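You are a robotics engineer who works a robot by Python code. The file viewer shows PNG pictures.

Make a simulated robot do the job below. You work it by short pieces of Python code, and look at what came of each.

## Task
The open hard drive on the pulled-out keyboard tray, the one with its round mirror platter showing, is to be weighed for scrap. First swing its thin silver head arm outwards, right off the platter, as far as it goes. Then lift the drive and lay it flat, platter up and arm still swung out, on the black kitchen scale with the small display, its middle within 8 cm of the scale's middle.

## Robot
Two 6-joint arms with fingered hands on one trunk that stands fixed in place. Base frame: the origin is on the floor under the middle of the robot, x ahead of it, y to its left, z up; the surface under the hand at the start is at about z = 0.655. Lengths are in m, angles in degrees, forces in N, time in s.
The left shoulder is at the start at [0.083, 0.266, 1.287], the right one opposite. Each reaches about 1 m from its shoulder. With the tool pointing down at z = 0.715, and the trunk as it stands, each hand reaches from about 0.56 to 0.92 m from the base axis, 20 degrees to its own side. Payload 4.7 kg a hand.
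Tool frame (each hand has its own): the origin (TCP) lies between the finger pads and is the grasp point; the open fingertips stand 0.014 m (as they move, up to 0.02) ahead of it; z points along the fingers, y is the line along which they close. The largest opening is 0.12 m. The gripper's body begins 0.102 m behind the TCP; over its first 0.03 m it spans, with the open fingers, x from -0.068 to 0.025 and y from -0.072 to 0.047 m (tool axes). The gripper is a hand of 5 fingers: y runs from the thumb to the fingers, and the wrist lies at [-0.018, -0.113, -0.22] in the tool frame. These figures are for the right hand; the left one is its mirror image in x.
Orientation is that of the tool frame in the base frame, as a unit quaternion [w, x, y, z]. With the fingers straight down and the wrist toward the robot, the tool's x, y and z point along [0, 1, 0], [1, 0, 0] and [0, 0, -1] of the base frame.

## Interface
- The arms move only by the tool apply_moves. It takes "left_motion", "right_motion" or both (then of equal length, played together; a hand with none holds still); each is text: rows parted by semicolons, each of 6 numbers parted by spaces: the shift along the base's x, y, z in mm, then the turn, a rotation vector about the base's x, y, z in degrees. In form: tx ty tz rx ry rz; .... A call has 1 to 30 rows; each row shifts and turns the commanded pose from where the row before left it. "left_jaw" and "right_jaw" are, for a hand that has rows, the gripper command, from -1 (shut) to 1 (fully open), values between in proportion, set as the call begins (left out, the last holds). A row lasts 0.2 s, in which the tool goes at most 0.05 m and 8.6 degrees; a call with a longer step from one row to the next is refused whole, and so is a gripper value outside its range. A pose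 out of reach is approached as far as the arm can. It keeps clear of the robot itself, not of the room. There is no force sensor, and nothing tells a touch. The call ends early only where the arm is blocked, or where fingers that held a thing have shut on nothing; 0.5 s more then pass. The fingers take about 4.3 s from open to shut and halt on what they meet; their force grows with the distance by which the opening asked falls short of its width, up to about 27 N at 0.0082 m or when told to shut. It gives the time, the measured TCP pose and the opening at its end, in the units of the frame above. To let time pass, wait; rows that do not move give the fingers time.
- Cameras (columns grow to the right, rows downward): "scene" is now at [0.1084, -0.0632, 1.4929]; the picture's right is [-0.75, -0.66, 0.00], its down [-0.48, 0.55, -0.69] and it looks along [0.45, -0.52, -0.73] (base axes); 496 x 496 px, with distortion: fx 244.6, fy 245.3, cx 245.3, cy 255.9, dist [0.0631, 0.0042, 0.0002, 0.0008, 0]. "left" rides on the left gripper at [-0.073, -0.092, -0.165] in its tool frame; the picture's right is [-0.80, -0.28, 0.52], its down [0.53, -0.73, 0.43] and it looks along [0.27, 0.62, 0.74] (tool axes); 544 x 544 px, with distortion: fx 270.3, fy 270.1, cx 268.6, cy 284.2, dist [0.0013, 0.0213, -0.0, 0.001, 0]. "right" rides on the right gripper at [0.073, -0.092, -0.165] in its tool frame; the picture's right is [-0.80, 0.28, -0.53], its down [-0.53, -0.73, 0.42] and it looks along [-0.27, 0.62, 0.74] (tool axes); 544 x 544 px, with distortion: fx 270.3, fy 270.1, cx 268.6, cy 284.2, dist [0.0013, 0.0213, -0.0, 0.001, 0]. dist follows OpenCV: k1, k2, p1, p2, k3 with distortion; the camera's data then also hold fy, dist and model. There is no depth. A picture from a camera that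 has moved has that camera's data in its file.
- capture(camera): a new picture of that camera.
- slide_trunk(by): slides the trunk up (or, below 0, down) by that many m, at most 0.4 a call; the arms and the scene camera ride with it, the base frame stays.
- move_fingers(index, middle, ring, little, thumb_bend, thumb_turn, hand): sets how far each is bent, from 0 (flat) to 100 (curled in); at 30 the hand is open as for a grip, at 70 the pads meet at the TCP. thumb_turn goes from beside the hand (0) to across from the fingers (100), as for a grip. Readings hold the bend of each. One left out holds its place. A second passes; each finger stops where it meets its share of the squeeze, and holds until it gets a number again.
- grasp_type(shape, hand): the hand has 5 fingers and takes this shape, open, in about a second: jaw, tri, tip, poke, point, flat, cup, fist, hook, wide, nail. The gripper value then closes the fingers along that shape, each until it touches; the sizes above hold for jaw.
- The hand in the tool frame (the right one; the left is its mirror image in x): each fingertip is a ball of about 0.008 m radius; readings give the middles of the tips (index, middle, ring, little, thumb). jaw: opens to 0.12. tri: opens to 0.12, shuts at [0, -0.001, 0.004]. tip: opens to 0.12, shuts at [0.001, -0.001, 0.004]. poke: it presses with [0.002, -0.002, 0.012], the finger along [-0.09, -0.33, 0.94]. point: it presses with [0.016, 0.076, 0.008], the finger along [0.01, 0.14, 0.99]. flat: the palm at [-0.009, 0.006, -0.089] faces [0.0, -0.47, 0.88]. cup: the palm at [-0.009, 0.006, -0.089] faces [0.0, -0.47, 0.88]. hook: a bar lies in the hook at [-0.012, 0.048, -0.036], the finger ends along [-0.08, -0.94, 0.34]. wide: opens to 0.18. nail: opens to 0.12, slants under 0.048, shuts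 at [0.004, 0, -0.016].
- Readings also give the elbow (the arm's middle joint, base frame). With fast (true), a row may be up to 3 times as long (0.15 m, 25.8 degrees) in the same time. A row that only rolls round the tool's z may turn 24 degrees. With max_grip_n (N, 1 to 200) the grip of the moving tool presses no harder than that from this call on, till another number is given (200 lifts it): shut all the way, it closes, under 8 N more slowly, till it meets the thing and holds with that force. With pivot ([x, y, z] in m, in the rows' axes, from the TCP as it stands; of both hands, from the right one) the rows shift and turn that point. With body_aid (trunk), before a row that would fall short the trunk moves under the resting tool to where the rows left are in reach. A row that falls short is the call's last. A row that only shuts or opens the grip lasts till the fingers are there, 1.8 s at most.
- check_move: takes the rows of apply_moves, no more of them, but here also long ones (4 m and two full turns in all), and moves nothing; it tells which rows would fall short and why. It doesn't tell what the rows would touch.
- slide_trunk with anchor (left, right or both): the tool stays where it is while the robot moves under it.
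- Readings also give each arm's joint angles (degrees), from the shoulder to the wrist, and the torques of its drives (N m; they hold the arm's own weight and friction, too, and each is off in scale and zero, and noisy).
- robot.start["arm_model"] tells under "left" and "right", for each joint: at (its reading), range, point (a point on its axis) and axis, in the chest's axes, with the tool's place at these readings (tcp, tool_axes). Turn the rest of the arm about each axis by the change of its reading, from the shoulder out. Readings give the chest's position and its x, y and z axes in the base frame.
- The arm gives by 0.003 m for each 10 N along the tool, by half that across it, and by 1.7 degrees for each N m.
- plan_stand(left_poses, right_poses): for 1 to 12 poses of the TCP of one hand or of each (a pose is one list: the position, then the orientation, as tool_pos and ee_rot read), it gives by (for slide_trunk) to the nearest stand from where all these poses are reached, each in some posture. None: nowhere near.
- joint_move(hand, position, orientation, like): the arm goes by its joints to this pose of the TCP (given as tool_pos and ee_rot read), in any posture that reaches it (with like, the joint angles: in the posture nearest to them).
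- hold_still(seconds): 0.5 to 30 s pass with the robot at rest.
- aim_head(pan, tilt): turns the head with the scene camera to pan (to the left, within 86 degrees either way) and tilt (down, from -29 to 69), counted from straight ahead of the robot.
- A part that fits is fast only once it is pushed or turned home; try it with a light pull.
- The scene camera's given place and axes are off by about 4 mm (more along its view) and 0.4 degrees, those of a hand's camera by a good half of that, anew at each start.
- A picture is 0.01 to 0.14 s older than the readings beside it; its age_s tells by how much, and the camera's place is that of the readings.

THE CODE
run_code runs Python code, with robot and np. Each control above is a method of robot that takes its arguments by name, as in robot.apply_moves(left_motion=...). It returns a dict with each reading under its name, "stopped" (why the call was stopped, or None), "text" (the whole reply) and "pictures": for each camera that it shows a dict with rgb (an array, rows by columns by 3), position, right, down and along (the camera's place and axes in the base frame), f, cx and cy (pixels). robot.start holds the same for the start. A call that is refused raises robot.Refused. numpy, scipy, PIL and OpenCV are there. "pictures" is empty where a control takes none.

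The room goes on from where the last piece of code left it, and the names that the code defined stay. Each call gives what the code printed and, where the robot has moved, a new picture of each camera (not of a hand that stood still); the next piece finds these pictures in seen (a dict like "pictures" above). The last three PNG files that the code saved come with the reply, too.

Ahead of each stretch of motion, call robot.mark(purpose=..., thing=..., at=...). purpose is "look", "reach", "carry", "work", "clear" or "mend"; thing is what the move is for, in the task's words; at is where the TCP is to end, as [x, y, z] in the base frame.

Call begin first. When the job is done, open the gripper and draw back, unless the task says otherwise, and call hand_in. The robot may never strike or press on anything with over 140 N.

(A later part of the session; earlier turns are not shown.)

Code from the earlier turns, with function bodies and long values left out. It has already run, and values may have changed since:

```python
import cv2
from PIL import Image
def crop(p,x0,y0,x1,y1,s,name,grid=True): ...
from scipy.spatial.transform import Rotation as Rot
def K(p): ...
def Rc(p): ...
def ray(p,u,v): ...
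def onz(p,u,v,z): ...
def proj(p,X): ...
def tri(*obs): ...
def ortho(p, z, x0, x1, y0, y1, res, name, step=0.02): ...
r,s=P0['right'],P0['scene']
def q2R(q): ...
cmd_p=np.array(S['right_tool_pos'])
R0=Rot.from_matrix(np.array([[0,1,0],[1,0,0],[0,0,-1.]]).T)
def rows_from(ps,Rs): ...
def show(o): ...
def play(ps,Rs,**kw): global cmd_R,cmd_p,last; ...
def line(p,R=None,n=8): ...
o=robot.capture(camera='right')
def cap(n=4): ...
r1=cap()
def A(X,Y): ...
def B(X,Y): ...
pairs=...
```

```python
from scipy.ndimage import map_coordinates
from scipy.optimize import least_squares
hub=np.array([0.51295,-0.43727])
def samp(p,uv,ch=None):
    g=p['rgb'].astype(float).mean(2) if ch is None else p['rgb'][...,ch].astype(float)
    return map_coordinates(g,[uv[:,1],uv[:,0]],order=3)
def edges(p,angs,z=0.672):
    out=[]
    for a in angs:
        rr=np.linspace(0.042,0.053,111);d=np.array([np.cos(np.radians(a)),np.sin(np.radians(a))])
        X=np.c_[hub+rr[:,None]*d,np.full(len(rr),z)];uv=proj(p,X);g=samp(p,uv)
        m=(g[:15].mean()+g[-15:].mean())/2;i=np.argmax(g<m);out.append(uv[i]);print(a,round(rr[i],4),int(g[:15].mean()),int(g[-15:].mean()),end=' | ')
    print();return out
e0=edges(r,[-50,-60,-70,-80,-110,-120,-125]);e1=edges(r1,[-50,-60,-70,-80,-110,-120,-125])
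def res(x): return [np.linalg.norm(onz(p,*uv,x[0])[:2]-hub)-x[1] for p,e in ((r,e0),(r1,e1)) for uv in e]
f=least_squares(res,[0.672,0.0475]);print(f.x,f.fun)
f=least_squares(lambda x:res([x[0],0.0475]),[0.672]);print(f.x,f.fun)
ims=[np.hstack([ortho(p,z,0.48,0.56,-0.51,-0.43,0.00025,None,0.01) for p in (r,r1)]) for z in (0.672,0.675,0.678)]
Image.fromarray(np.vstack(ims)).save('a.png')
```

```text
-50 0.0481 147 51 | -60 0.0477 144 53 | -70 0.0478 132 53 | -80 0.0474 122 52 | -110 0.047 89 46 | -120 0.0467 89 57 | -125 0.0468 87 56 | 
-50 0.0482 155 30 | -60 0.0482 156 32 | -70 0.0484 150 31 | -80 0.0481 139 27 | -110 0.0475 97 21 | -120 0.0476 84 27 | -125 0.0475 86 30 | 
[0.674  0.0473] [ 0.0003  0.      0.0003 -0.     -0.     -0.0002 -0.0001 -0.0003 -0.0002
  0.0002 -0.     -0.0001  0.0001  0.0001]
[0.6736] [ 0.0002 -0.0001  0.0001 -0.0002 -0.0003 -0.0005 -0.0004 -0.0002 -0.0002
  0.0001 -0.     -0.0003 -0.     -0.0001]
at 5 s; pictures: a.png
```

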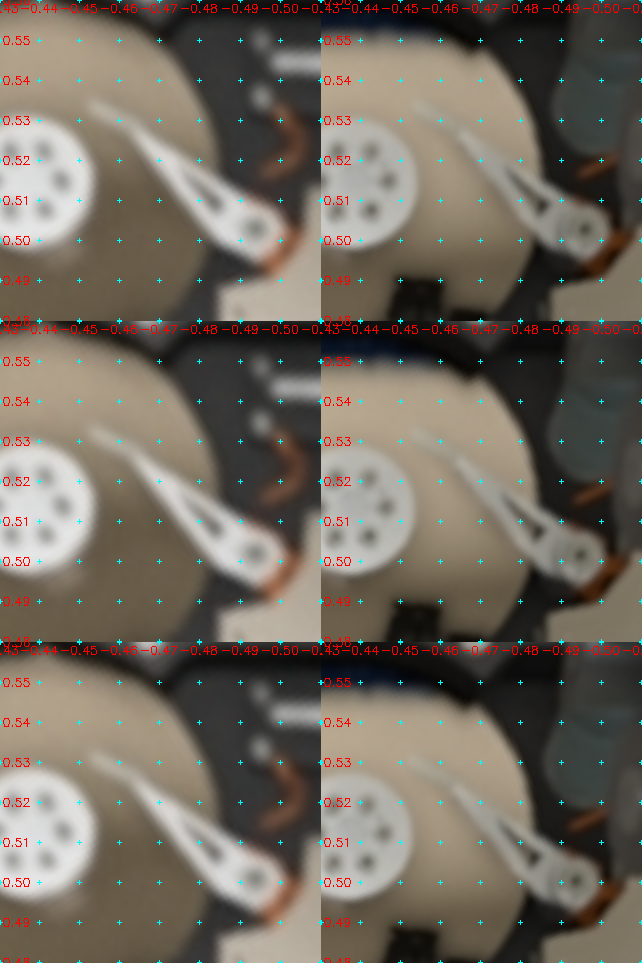

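```python
def tips(o): return np.array(o['right_tool_pos'])+q2R(o['right_ee_rot']).apply(np.array(o['right_fingertips']))
T=tips(last);uv=proj(r1,T[0])[0];rad=0.008/np.linalg.norm(T[0]-r1['position'])*270
print(T[0],uv,rad)
def overlay(p,x0,y0,x1,y1,s,circles,name,gain=1.6):
    im=np.clip(p['rgb'].astype(float)*gain,0,255).astype(np.uint8)
    crop(im,x0,y0,x1,y1,s,name);c=np.array(Image.open(name))
    for X,R,col in circles:
        d=X-p['position'];d/=np.linalg.norm(d);a=np.cross(d,[0,0,1]);a/=np.linalg.norm(a);b=np.cross(d,a)
        t=np.linspace(0,2*np.pi,40);U=proj(p,X+R*(np.outer(np.cos(t),a)+np.outer(np.sin(t),b)))
        for u,v in U: cv2.circle(c,(int((u-x0+.5)*s),int((v-y0+.5)*s)),1,col,-1)
    Image.fromarray(c).save(name)
overlay(r1,225,300,295,370,12,[(T[0],0.008,(255,0,0))],'a.png',2.2)
o=play(*line([0.508,-0.466,0.693],R0,6))
r2=cap();T=tips(o);print(T[0],r2['position'])
m=T[0].copy();m[2]=2*0.673-m[2]
overlay(r2,190,290,300,400,9,[(T[0],0.008,(255,0,0)),(m,0.008,(0,255,0))],'b.png',1.4)
```

```text
[ 0.4913 -0.4675  0.7593] [258.5721 341.0146] 10.584207278300813
stopped None t 6.6
  right_tool_pos [0.5051, -0.4664, 0.6956]
  right_ee_rot [-0.002, 0.707, 0.708, 0.0]
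  right_gripper_width 0.0
  right_bend [71.0, 93.0, 95.0, 96.0, 100.0, 100.0]
  right_fingertips [[0.0023, -0.0008, 0.0036], [-0.0106, -0.004, -0.0559], [-0.0297, -0.0076, -0.0652], [-0.0438, -0.0108, -0.0732], [0.0063, -0.0046, -0.0487]]
  right_joint angles [-5.3, 31.9, 0.0, 101.6, 28.8, -57.9, 5.3]
  right_joint torques [8.71, 13.24, -1.68, 9.13, -0.45, 1.14, -0.35]
  chest position [0.0037, -0.001, 1.2823]
[ 0.5043 -0.4641  0.692 ] [ 0.4137 -0.3938  0.862 ]
at 7 s; pictures: scene, right, a.png, b.png
```

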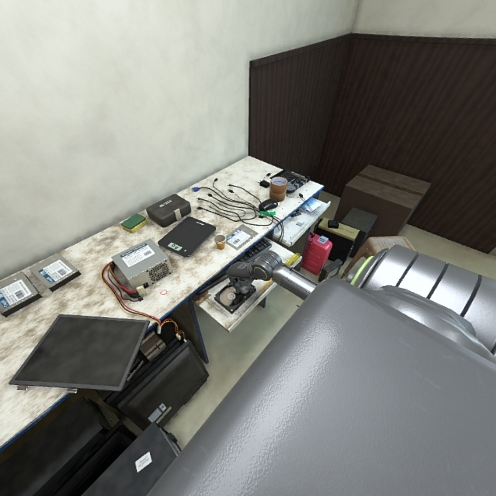

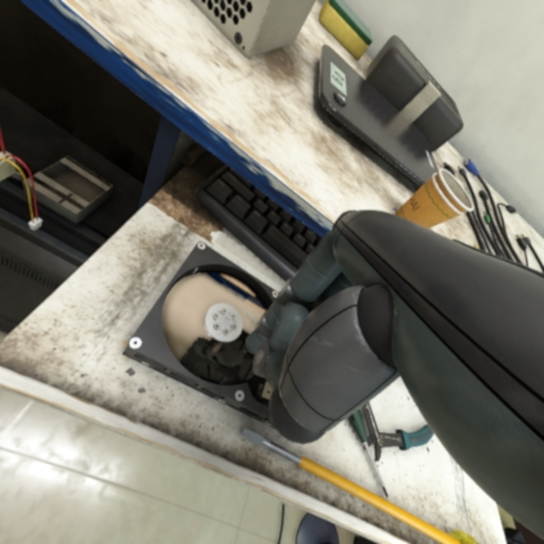

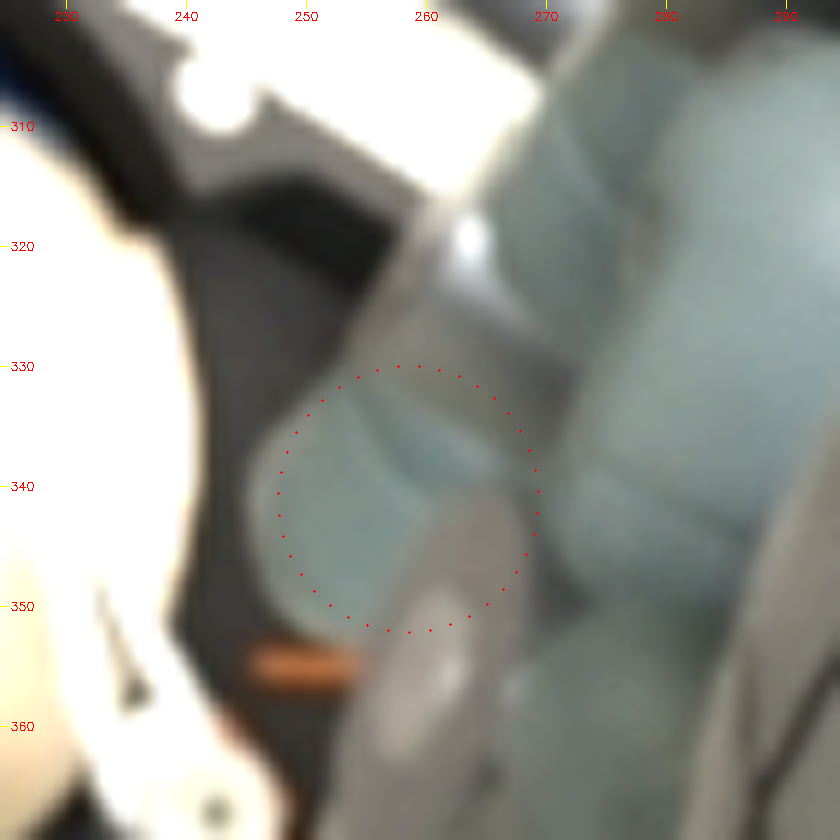

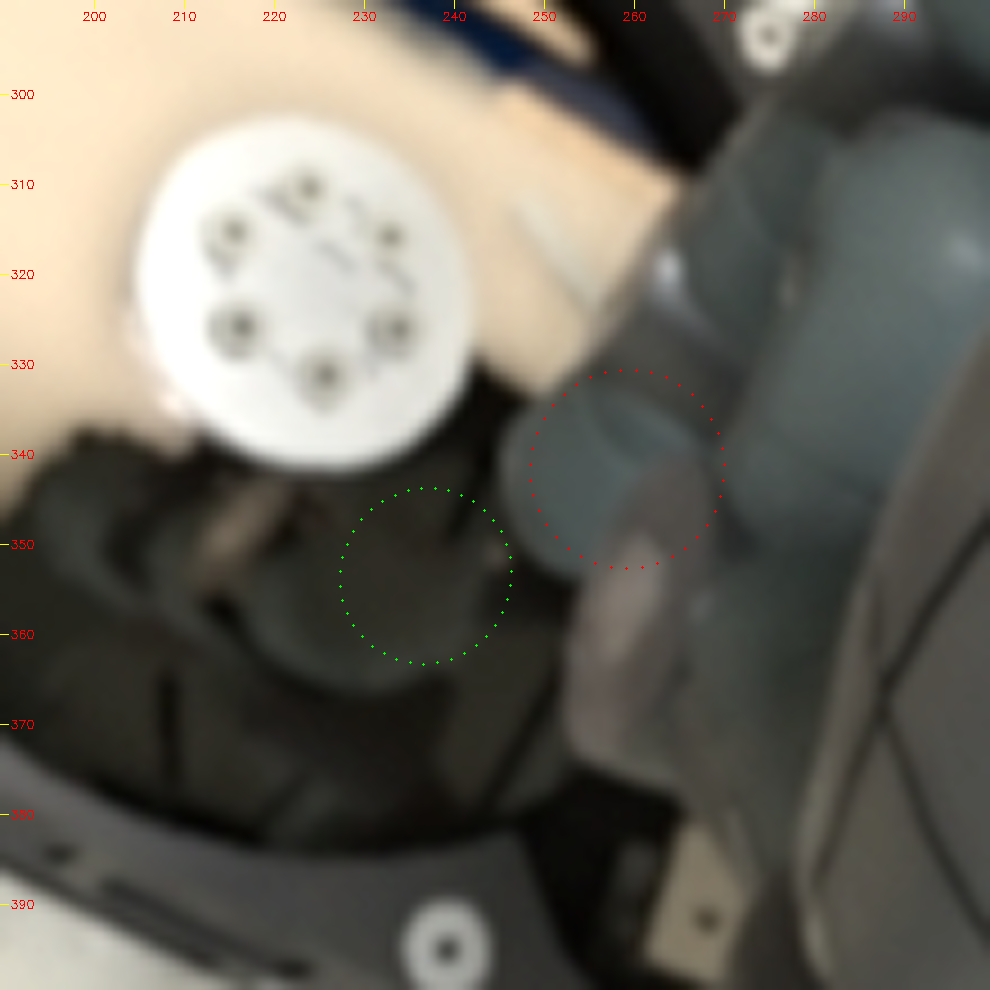

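```python
def C(X,Y): return (190+X/9-0.5,290+Y/9-0.5)
p2={'s2':C(447,949),'s5':C(769,36),'h1':C(309,187),'h2':C(391,236),'h3':C(398,329),'h4':C(326,376),'h5':C(241,326),'h6':C(235,232),'tip':C(517,197)}
for k,c in p2.items():
    a,b=pairs[k];print(k,tri((r,*a),(r1,*b),(r2,*c)),tri((r,*a),(r2,*c))[0],tri((r1,*b),(r2,*c))[0])
r2=cap(10)
overlay(r2,190,310,280,400,11,[(T[0],0.008,(255,0,0)),(m,0.008,(0,255,0))],'b.png',4)
ortho(r2,0.682,0.40,0.66,-0.62,-0.32,0.0003,'a.png')
```

```text
s2 (array([ 0.4668, -0.4673,  0.6821]), [0.0003, 0.0003, 0.0001]) [ 0.467  -0.4673  0.6819] [ 0.4671 -0.468   0.6803]
s5 (array([ 0.5594, -0.4673,  0.6817]), [0.0004, 0.0003, 0.0002]) [ 0.5596 -0.4673  0.6815] [ 0.5598 -0.4677  0.6808]
h1 (array([ 0.5199, -0.433 ,  0.6774]), [0.0, 0.0002, 0.0001]) [ 0.5201 -0.4329  0.6773] [ 0.5198 -0.4329  0.6777]
h2 (array([ 0.5202, -0.4414,  0.677 ]), [0.0003, 0.0003, 0.0001]) [ 0.5203 -0.4415  0.6771] [ 0.5188 -0.4409  0.6795]
h3 (array([ 0.5133, -0.4458,  0.6761]), [0.0003, 0.0002, 0.0001]) [ 0.5134 -0.4457  0.676 ] [ 0.5132 -0.4459  0.6759]
h4 (array([ 0.506 , -0.4416,  0.676 ]), [0.0002, 0.0001, 0.0001]) [ 0.5061 -0.4416  0.676 ] [ 0.5056 -0.4415  0.6767]
h5 (array([ 0.5056, -0.433 ,  0.6767]), [0.0002, 0.0002, 0.0001]) [ 0.5058 -0.433   0.6766] [ 0.5051 -0.4329  0.6776]
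h6 (array([ 0.5127, -0.4288,  0.6773]), [0.0003, 0.0003, 0.0]) [ 0.5129 -0.4288  0.6772] [ 0.5118 -0.4286  0.6789]
tip (array([ 0.5327, -0.4521,  0.6747]), [0.0006, 0.0008, 0.0007]) [ 0.5332 -0.4518  0.6736] [ 0.5386 -0.4551  0.664 ]
at 7 s; pictures: b.png, a.png
```

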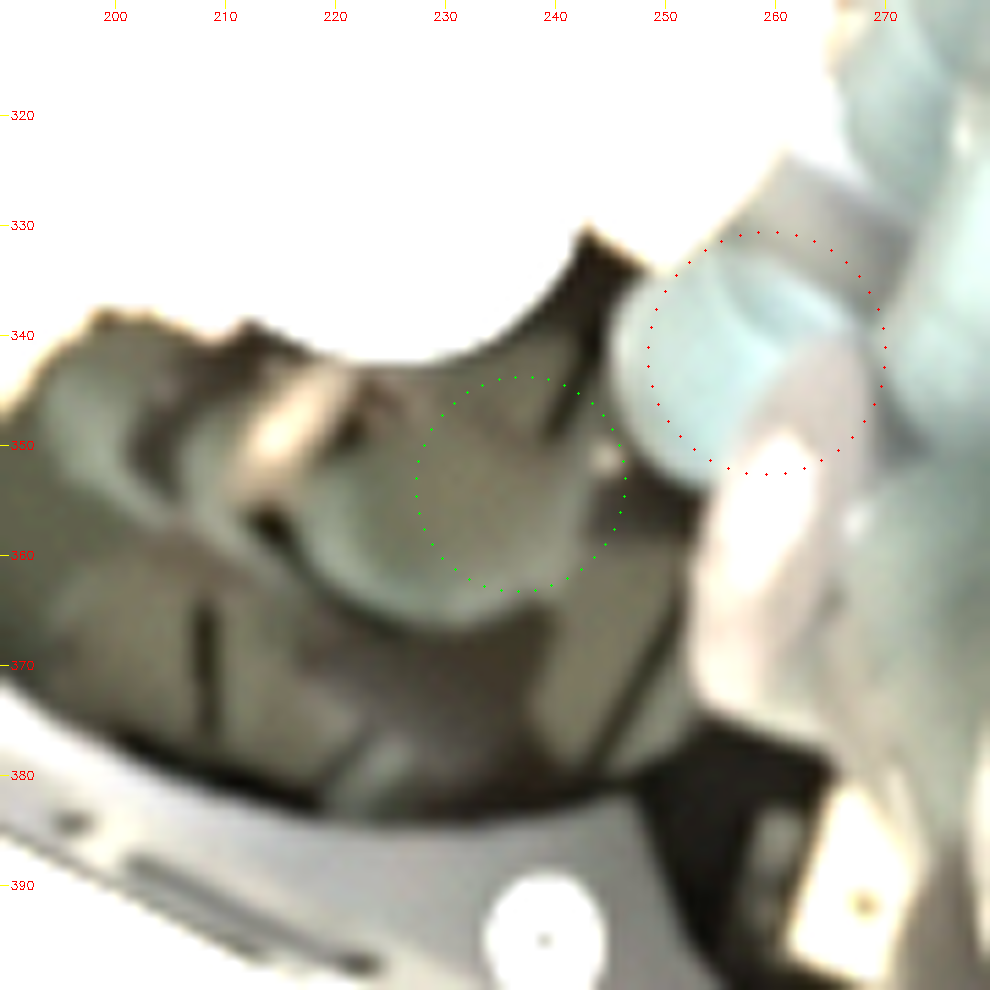

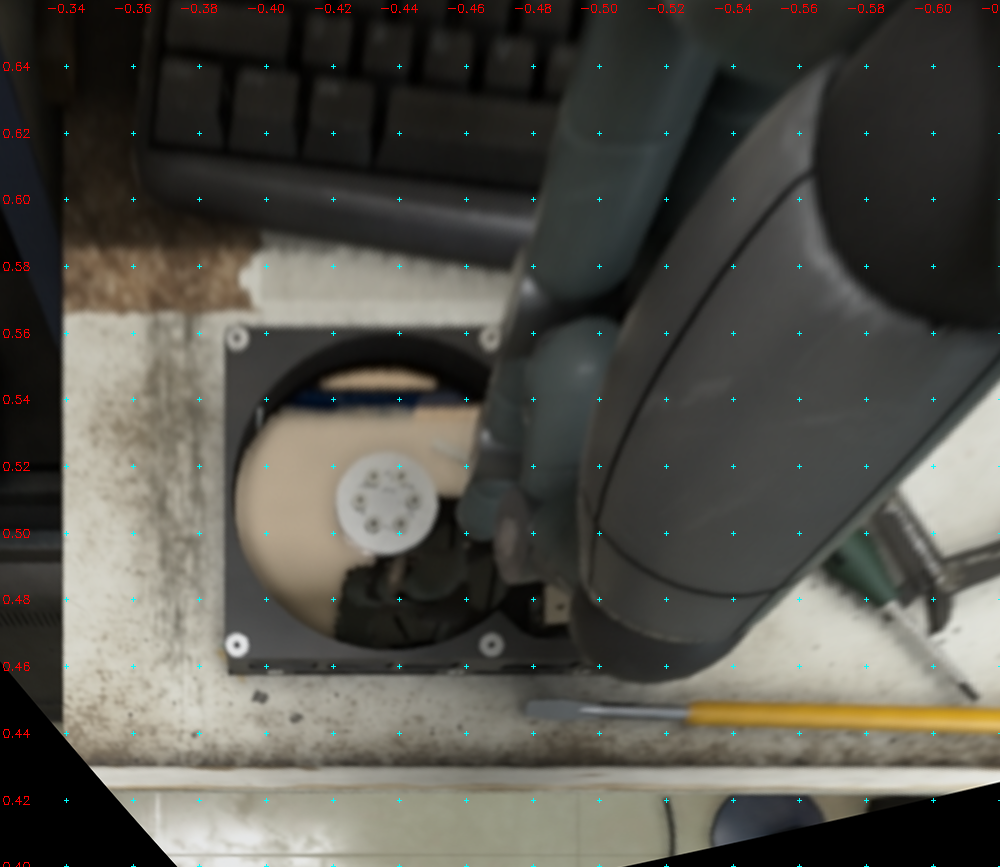

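```python
o=play(*line(cmd_p+[0.003,-0.0005,-0.009],R0,3))
r3=cap(10);T=tips(o);print(T[0],r3['position'])
m=T[0].copy();m[2]=2*0.673-m[2]
overlay(r3,205,310,280,385,13,[(T[0],0.008,(255,0,0)),(m,0.008,(0,255,0))],'b.png',3)
```

```text
stopped None t 7.5
  right_tool_pos [0.5079, -0.4667, 0.689]
  right_ee_rot [-0.002, 0.707, 0.708, 0.0]
  right_gripper_width 0.0
  right_bend [71.0, 93.0, 95.0, 96.0, 100.0, 100.0]
  right_fingertips [[0.0023, -0.0008, 0.0036], [-0.0106, -0.004, -0.0559], [-0.0297, -0.0076, -0.0652], [-0.0438, -0.0108, -0.0732], [0.0063, -0.0046, -0.0487]]
  right_joint angles [-5.0, 31.3, 0.0, 99.9, 28.7, -56.8, 4.4]
  right_joint torques [8.69, 14.0, -1.39, 8.26, -0.47, 1.15, -0.37]
  chest position [0.0038, -0.001, 1.2823]
[ 0.5071 -0.4644  0.6854] [ 0.4162 -0.3941  0.8536]
at 8 s; pictures: scene, right, b.png
```

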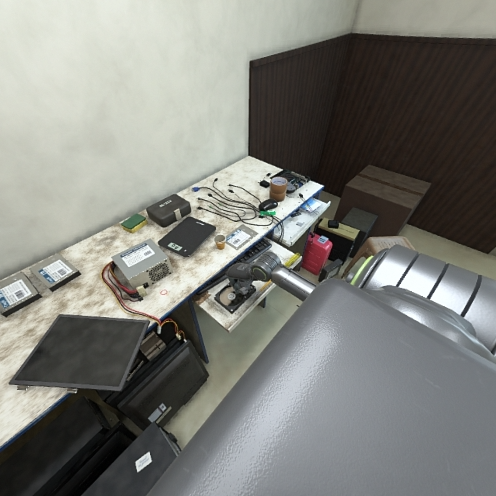

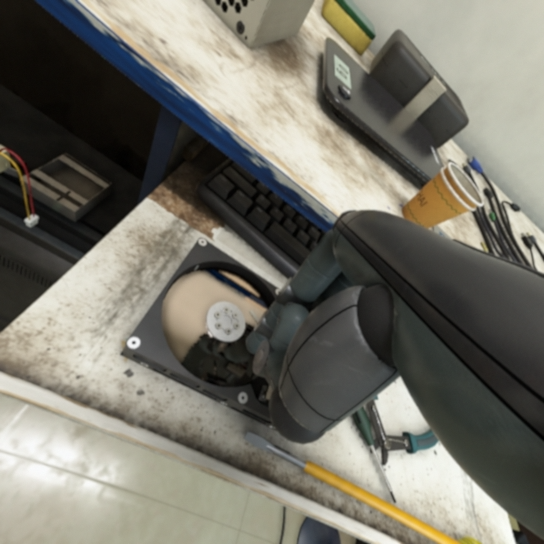

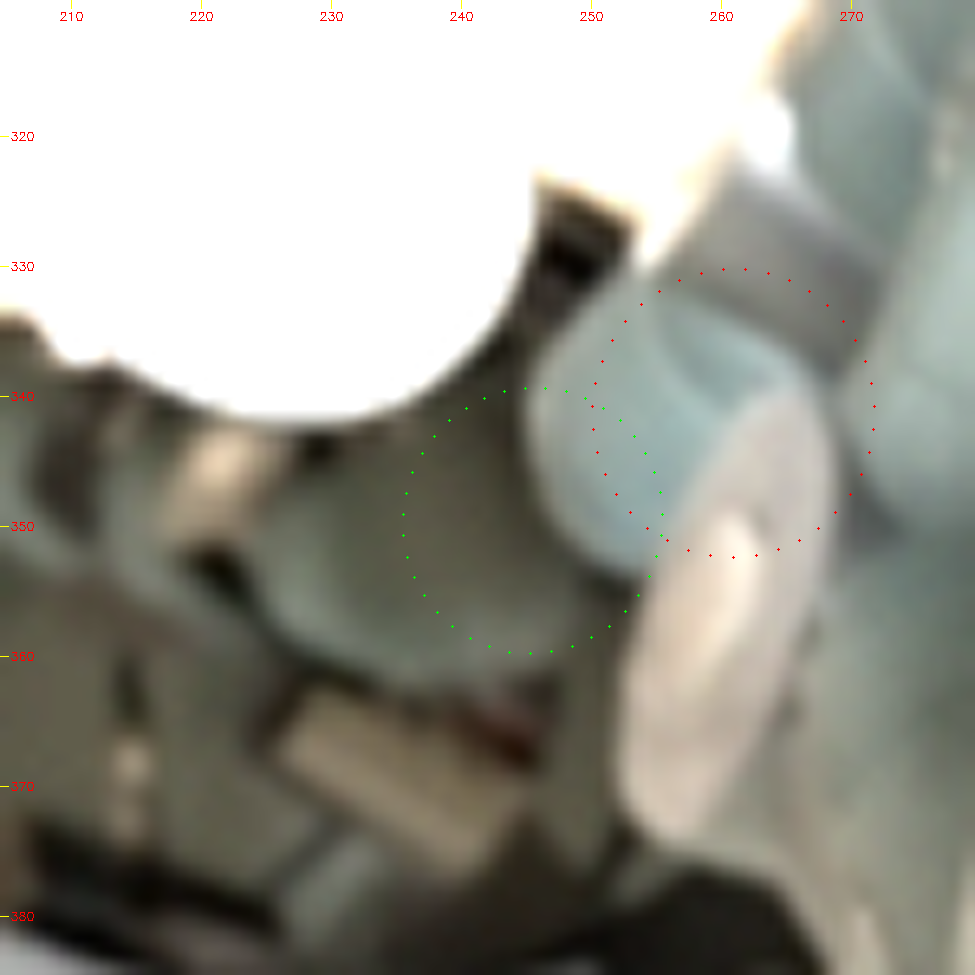

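```python
from scipy.ndimage import gaussian_filter
def patch(p,z,x0,x1,y0,y1,res=0.001):
    XX,YY=np.meshgrid(np.arange(x0,x1,res),np.arange(y0,y1,res),indexing='ij')
    g=samp(p,proj(p,np.stack([XX,YY,np.full_like(XX,z)],-1).reshape(-1,3))).reshape(XX.shape)
    g=gaussian_filter(g,1.2)-gaussian_filter(g,8);return (g-g.mean())/g.std()
def sweep(pa,pb,zs,box):
    c=[(patch(pa,z,*box)*patch(pb,z,*box)).mean() for z in zs];i=int(np.argmax(c));return round(zs[i],4),round(c[i],3)
for pb in (r1,r2,r3):
    print('tray',sweep(r,pb,np.arange(0.645,0.67,0.0005),(0.45,0.6,-0.38,-0.335)),'desk',sweep(r,pb,np.arange(0.74,0.765,0.0005),(0.61,0.69,-0.50,-0.33)),'scale',sweep(r,pb,np.arange(0.76,0.785,0.0005),(0.78,0.85,-0.44,-0.40)),'hub',sweep(r,pb,np.arange(0.67,0.685,0.0005),(0.503,0.524,-0.448,-0.427)))
overlay(r3,165,270,315,420,6,[],'b.png',2.5)
```

```text
tray (np.float64(0.658), np.float64(0.956)) desk (np.float64(0.7495), np.float64(0.523)) scale (np.float64(0.769), np.float64(0.969)) hub (np.float64(0.677), np.float64(0.895))
tray (np.float64(0.656), np.float64(0.954)) desk (np.float64(0.7505), np.float64(0.478)) scale (np.float64(0.769), np.float64(0.96)) hub (np.float64(0.676), np.float64(0.794))
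tray (np.float64(0.6555), np.float64(0.982)) desk (np.float64(0.7505), np.float64(0.49)) scale (np.float64(0.769), np.float64(0.971)) hub (np.float64(0.6735), np.float64(0.787))
at 8 s; pictures: b.png
```

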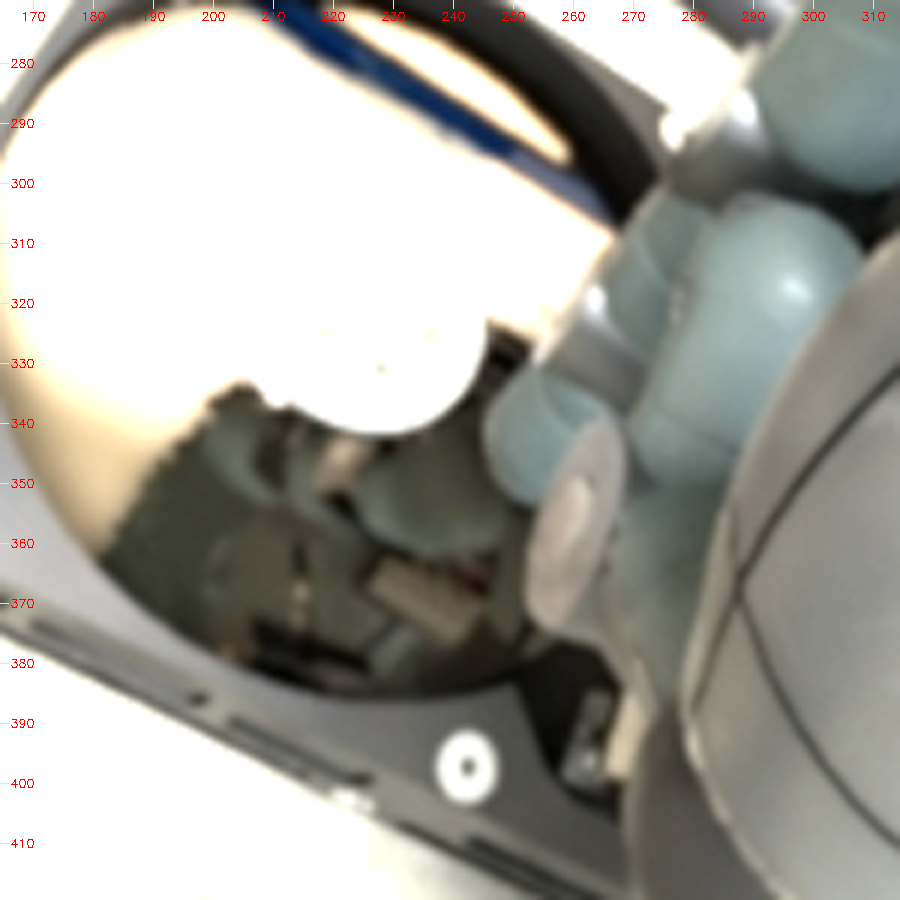

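```python
piv=np.array([0.5007,-0.4936]);tipoff=np.array([0.0023,-0.0008,0.0036])
f_cam=np.array([0.5066,-0.4634])   # finger as the camera places it
f_cmd=cmd_p+R0.apply(tipoff)
off=f_cmd[:2]-f_cam
rad0=np.linalg.norm(f_cam-piv);a0=np.degrees(np.arctan2(*(f_cam-piv)[::-1]));zf=f_cmd[2]-0.0035
print(off,rad0,a0)
def arcpose(a,z=None,rad=None):
    z=zf if z is None else z;rad=rad0 if rad is None else rad
    R=Rot.from_euler('z',(a-a0)*0.5,degrees=True)*R0
    f=np.r_[piv+off+rad*np.array([np.cos(np.radians(a)),np.sin(np.radians(a))]),z]
    return f-R.apply(tipoff),R
ps,Rs=zip(*[arcpose(a) for a in [a0]+list(np.linspace(a0-1,40,10))])
print(robot.check_move(right_motion=rows_from(ps,Rs))['text'])
robot.mark(purpose="work",thing="thin silver head arm, swung outwards off the platter",at=[float(v) for v in arcpose(28)[0]])
o=play(ps,Rs)
r4=cap(6);print(tips(o)[0],r4['position'],cmd_p)
ortho(r4,0.675,0.44,0.59,-0.55,-0.38,0.00018,'a.png',0.01)
overlay(r4,165,270,315,420,6,[],'b.png',1.5)
```

```text
[ 0.0036 -0.0008] 0.030770927837814713 78.9456875359188
every row is in reach
right fingertips at the last pose, as now bent (base frame): [[0.525, -0.474, 0.681], [0.518, -0.486, 0.74], [0.508, -0.503, 0.75], [0.5, -0.515, 0.757], [0.524, -0.469, 0.733]]
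stopped None t 10.3
  right_tool_pos [0.5239, -0.4775, 0.6842]
  right_ee_rot [0.0, 0.817, 0.577, 0.0]
  right_gripper_width 0.0
  right_bend [71.0, 93.0, 95.0, 96.0, 100.0, 100.0]
  right_fingertips [[0.0023, -0.0008, 0.0036], [-0.0106, -0.004, -0.0559], [-0.0297, -0.0076, -0.0652], [-0.0438, -0.0108, -0.0732], [0.0063, -0.0046, -0.0487]]
  right_joint angles [-2.7, 26.9, 0.0, 99.5, 11.5, -61.9, 26.1]
  right_joint torques [9.87, 12.61, -1.75, 8.98, -0.85, 0.9, -0.23]
  chest position [0.0038, -0.0008, 1.2823]
[ 0.5239 -0.4751  0.6806] [ 0.4616 -0.3768  0.8476] [ 0.5279 -0.4771  0.6805]
at 10 s; pictures: scene, right, a.png, b.png
```

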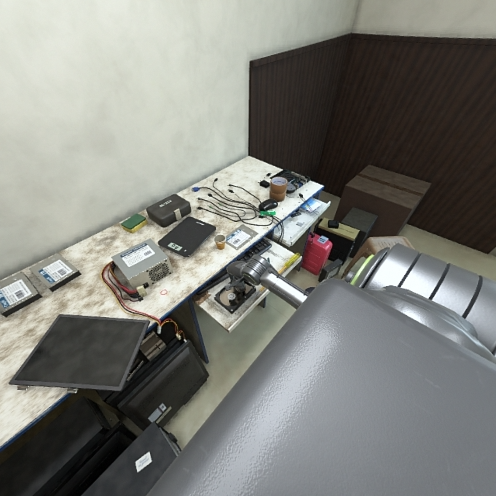

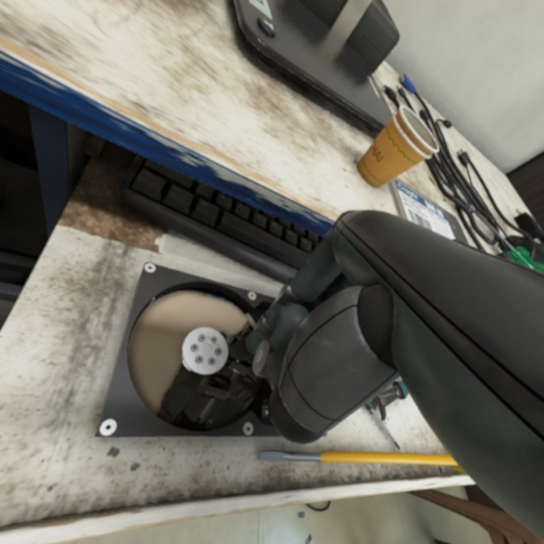

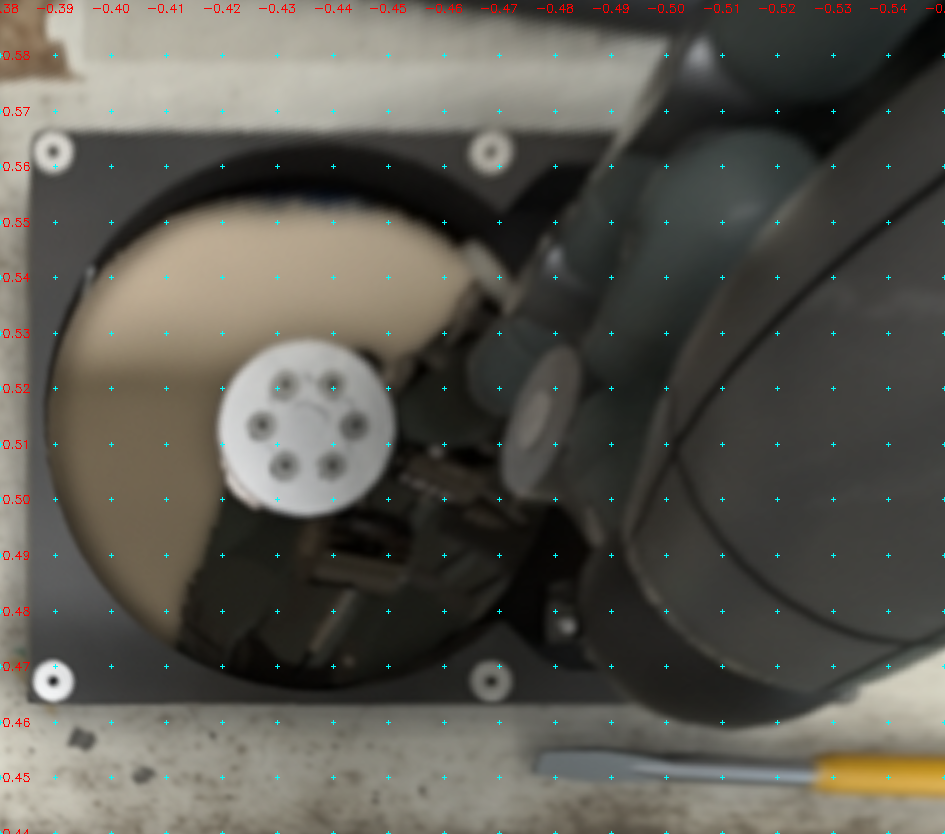

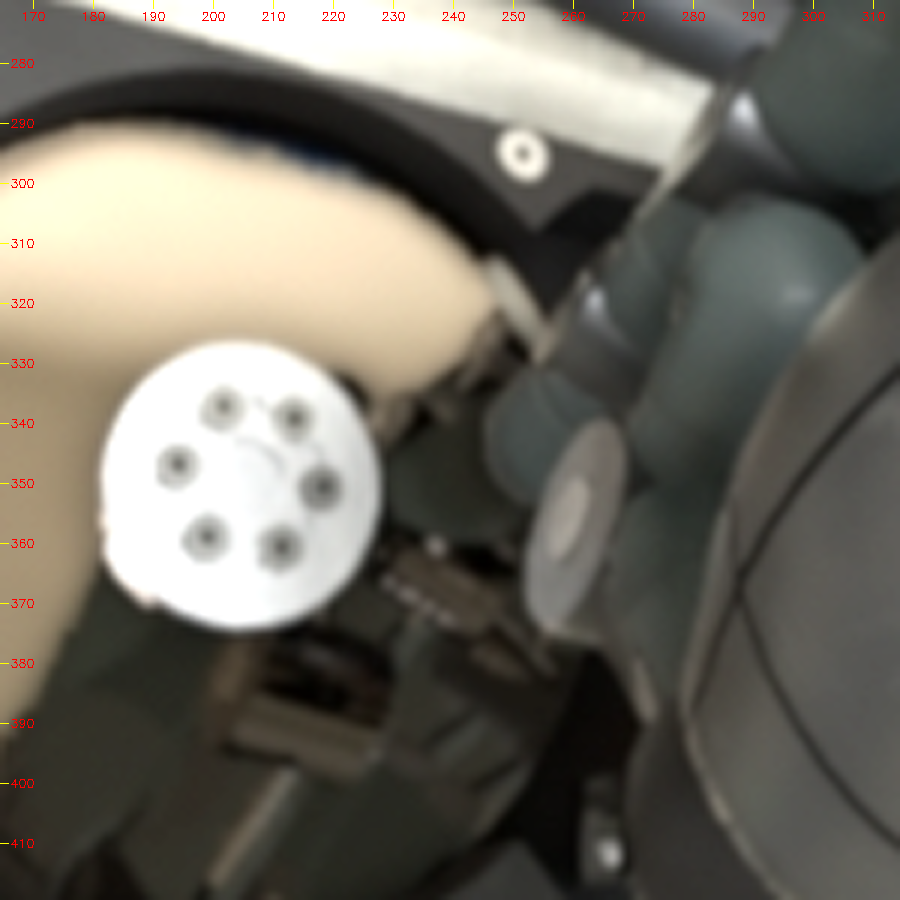

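```python
zf-=0.0012
ps,Rs=zip(*[arcpose(a) for a in np.linspace(38.5,26,5)])
o=play(ps,Rs)
r5=cap(6);print(tips(o)[0],r5['position'],cmd_p)
ortho(r5,0.675,0.44,0.59,-0.55,-0.38,0.00018,'a.png',0.01)
overlay(r5,165,270,315,420,6,[],'b.png',1.5)
```

```text
stopped None t 11.9
  right_tool_pos [0.5293, -0.482, 0.6833]
  right_ee_rot [0.003, 0.85, 0.526, 0.001]
  right_gripper_width 0.0
  right_bend [71.0, 93.0, 95.0, 96.0, 100.0, 100.0]
  right_fingertips [[0.0028, 0.0, 0.0045], [-0.0106, -0.004, -0.0559], [-0.0297, -0.0076, -0.0652], [-0.0438, -0.0108, -0.0732], [0.0063, -0.0046, -0.0487]]
  right_joint angles [-1.8, 25.7, 0.0, 99.1, 6.2, -64.2, 33.4]
  right_joint torques [8.42, 12.47, -1.58, 8.09, -0.84, 0.61, -0.39]
  chest position [0.0037, -0.0006, 1.2824]
[ 0.5306 -0.4795  0.6788] [ 0.4782 -0.3754  0.8477] [ 0.5316 -0.4833  0.6793]
at 12 s; pictures: scene, right, a.png, b.png
```

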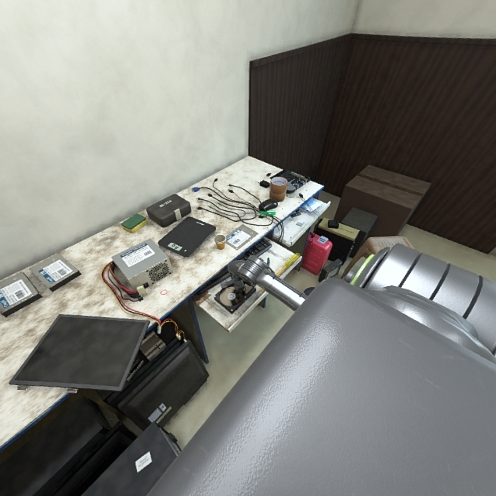

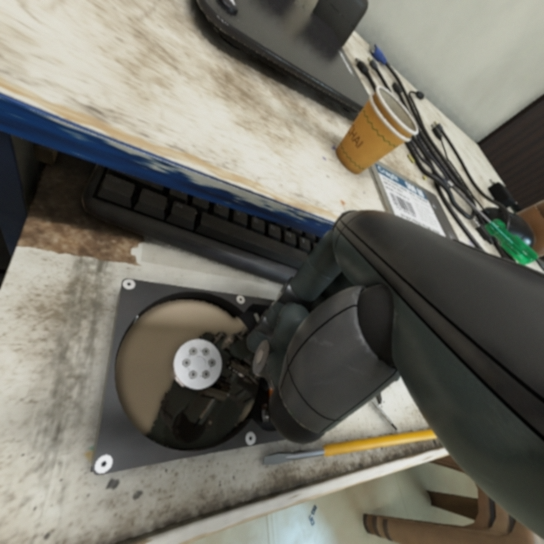

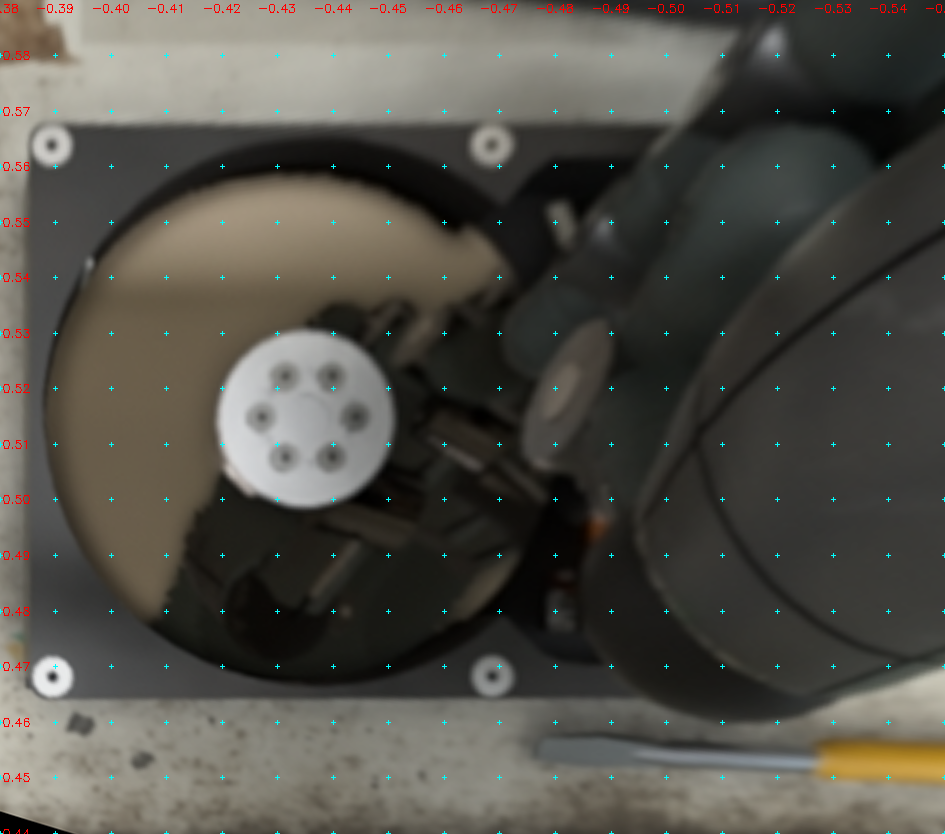

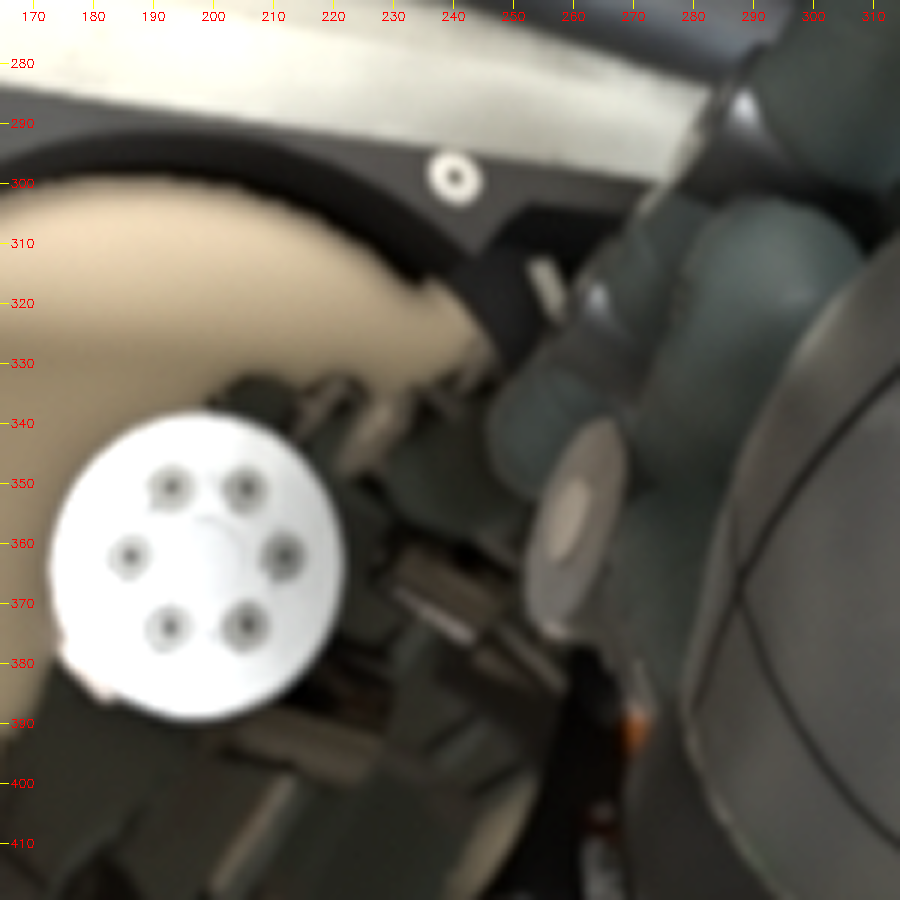

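```python
yaw26=(26-a0)*0.5
def arcpose2(a,z=None,rad=None):
    z=zf if z is None else z;rad=rad0 if rad is None else rad
    R=Rot.from_euler('z',yaw26+(a-26)*1.1,degrees=True)*R0
    f=np.r_[piv+off+rad*np.array([np.cos(np.radians(a)),np.sin(np.radians(a))]),z]
    return f-R.apply(tipoff),R
ps,Rs=zip(*[arcpose2(a) for a in np.linspace(24.5,19,4)])
o=play(ps,Rs)
r6=cap(6);print(tips(o)[0],r6['position'],cmd_p)
ortho(r6,0.675,0.44,0.59,-0.55,-0.38,0.00018,'a.png',0.01)
overlay(r6,165,270,315,420,6,[],'b.png',1.5)
```

```text
stopped None t 13.3
  right_tool_pos [0.5296, -0.4864, 0.6847]
  right_ee_rot [0.001, 0.882, 0.47, 0.002]
  right_gripper_width 0.0
  right_bend [71.0, 93.0, 95.0, 96.0, 100.0, 100.0]
  right_fingertips [[0.0035, 0.0016, 0.0039], [-0.0106, -0.004, -0.0559], [-0.0297, -0.0076, -0.0652], [-0.0438, -0.0108, -0.0732], [0.0063, -0.0046, -0.0487]]
  right_joint angles [-1.0, 24.5, 0.0, 99.0, 1.5, -67.7, 40.7]
  right_joint torques [8.7, 13.22, -1.59, 7.58, -1.46, 0.28, -0.48]
  chest position [0.0044, -0.0004, 1.2825]
[ 0.5329 -0.4844  0.6808] [ 0.4948 -0.3741  0.8501] [ 0.5328 -0.4867  0.6793]
at 13 s; pictures: scene, right, a.png, b.png
```

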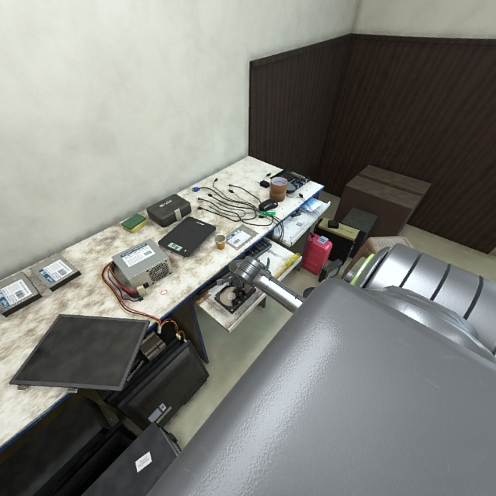

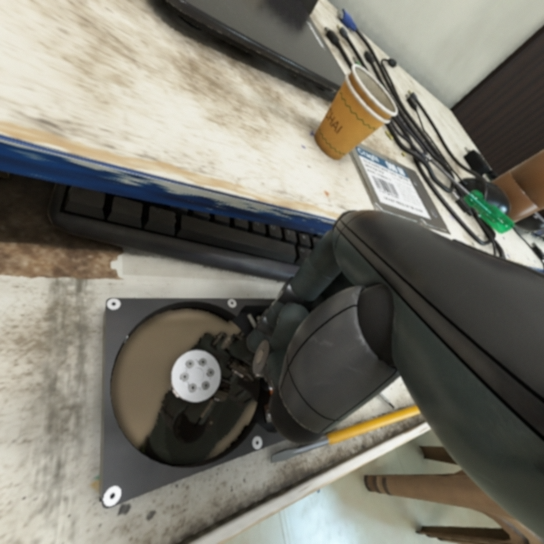

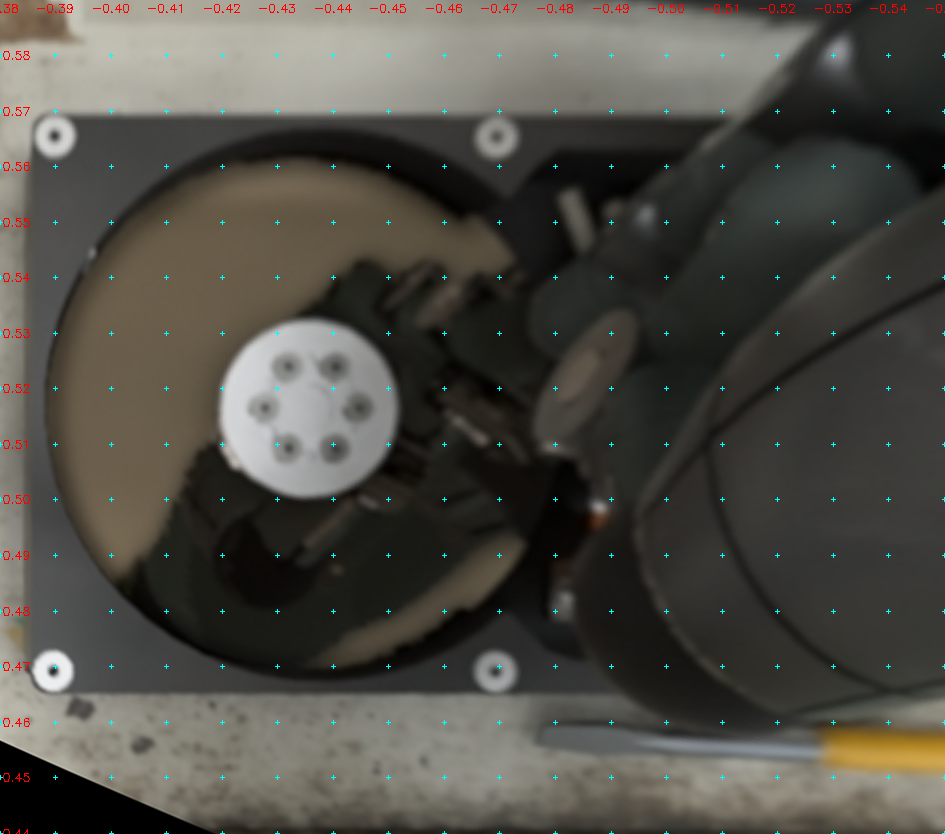

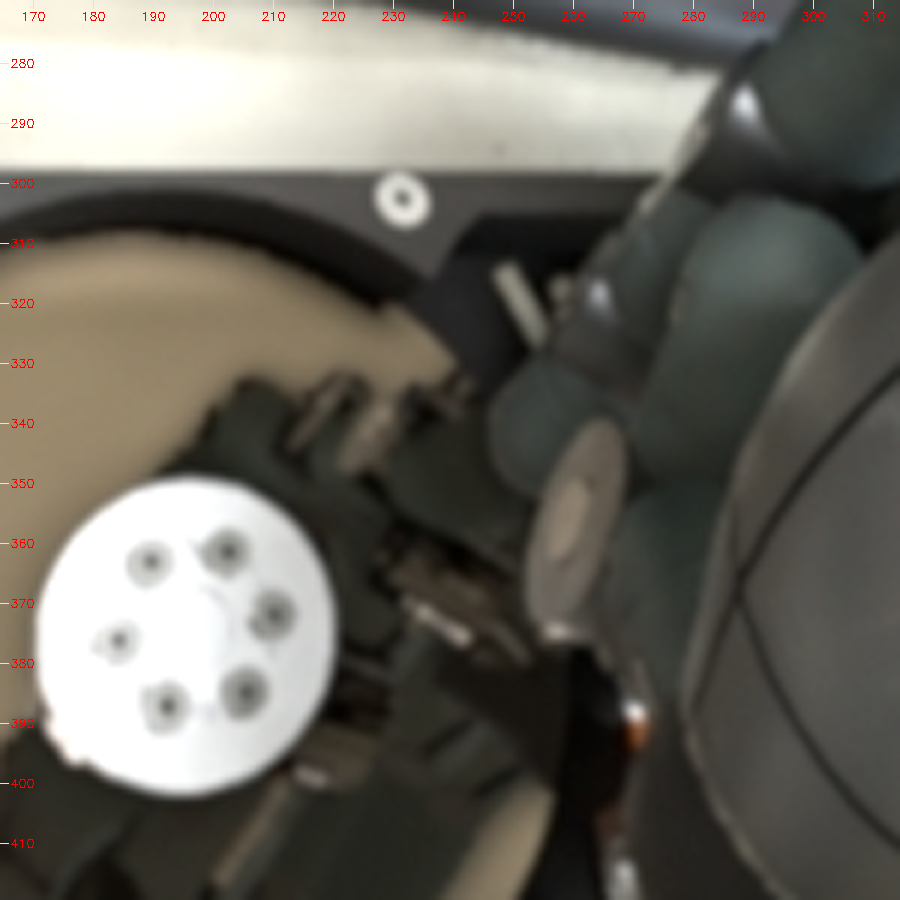

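```python
mod={'s1':[0.4667,-0.3908,0.682],'s2':[0.4667,-0.4673,0.682],'s4':[0.5593,-0.3908,0.682],'s5':[0.5593,-0.4673,0.682],'hub':[0.51295,-0.43727,0.6767]}
def O(p,X,Y): return proj(p,np.array([0.59-X*0+0-Y*0.00018,-0.38-X*0.00018,0.675]))[0]
obs={'r4':(r4,{'s1':(53,680),'s2':(491,681),'s4':(53,151),'s5':(491,152),'hub':(309,425)},(470,244)),
'r5':(r5,{'s1':(53,676),'s2':(492,676),'s4':(51,145),'s5':(491,145),'hub':(309,416)},(557,204)),
'r6':(r6,{'s1':(53,671),'s2':(495,671),'s4':(54,136),'s5':(496,136),'hub':(312,407)},(569,191))}
def refit(p,d):
    U=np.array([O(p,*d[k]) for k in d]);X=np.array([mod[k] for k in d])
    def mk(x):
        q=dict(p);q['position']=p['position']+x[:3];R=Rot.from_euler('z',x[3])
        for k in('right','down','along'):q[k]=R.apply(p[k])
        return q
    f=least_squares(lambda x:(proj(mk(x),X)-U).ravel(),np.zeros(4));return mk(f.x),f
for k,(p,d,t) in obs.items():
    q,f=refit(p,d);tp=onz(q,*O(p,*t),0.675);fg=onz(q,257.3,341.5,q['position'][2]-0.169)
    print(k,f.x,np.abs(f.fun).max(),q['position'],'tip',tp,np.degrees(np.arctan2(*(tp[:2]-piv)[::-1])),'finger',fg,np.degrees(np.arctan2(*(fg[:2]-piv)[::-1])),np.linalg.norm(fg[:2]-piv))
print(last['text'])
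```

```text
r4 [-0.0007 -0.0016  0.0021  0.001 ] 0.18305235542104015 [ 0.4609 -0.3784  0.8497] tip [ 0.5465 -0.4672  0.675 ] 29.97432762945917 finger [ 0.5231 -0.4737  0.6807] 41.56678812805319 0.029927529136003994
r5 [-0.0019 -0.0017  0.0015 -0.0019] 0.28702920690057 [ 0.4763 -0.3771  0.8492] tip [ 0.5519 -0.483   0.675 ] 11.66781306966056 finger [ 0.5274 -0.4799  0.6802] 27.206168602855374 0.0299666226267609
r6 [-0.0036 -0.0018  0.0002  0.0011] 0.20782104649936173 [ 0.4912 -0.3759  0.8503] tip [ 0.5522 -0.4842  0.675 ] 10.29901907252092 finger [ 0.5285 -0.4829  0.6813] 21.041695364617578 0.029835797851703122
time_s: 13.3
left_tool_pos: [0.7274, 0.2656, 0.9432]
left_ee_rot: [-0.001, 0.707, 0.707, 0.0]
left_gripper_width: 0.1197
left_shape: jaw
left_bend: [30.0, 30.0, 30.0, 30.0, 30.0, 97.0]
left_fingertips: [[-0.0072, 0.0681, 0.0042], [0.0133, 0.0681, 0.0049], [0.0331, 0.0695, 0.0], [0.0503, 0.0667, -0.0216], [0.0001, -0.0691, 0.0026]]
left_joint angles: [35.6, 14.5, 0.0, 99.2, 11.0, -96.4, 11.6]
left_joint torques: [32.37, 7.88, -1.81, 7.22, -0.57, 1.76, 0.18]
left_elbow: [0.3593, 0.3429, 0.9683]
right_tool_pos: [0.5296, -0.4864, 0.6847]
right_ee_rot: [0.001, 0.882, 0.47, 0.002]
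right_gripper_width: 0.0
right_shape: poke
right_bend: [71.0, 93.0, 95.0, 96.0, 100.0, 100.0]
right_fingertips: [[0.0035, 0.0016, 0.0039], [-0.0106, -0.004, -0.0559], [-0.0297, -0.0076, -0.0652], [-0.0438, -0.0108, -0.0732], [0.0063, -0.0046, -0.0487]]
right_joint angles: [-1.0, 24.5, 0.0, 99.0, 1.5, -67.7, 40.7]
right_joint torques: [8.7, 13.22, -1.59, 7.58, -1.46, 0.28, -0.48]
right_elbow: [0.0944, -0.4442, 0.894]
right joints allow a turn about the tool's z of: [90.0, -180.0]
trunk travel left (down, up): [-0.76, 0.18]
chest position: [0.0044, -0.0004, 1.2825]
chest axes: [[1.0, 0.0001, -0.0033], [-0.0001, 1.0, 0.0002], [0.0033, -0.0002, 1.0]]
head pan, tilt: [-48.7, 46.4]
at 13 s; pictures: none, as the robot has not moved
```

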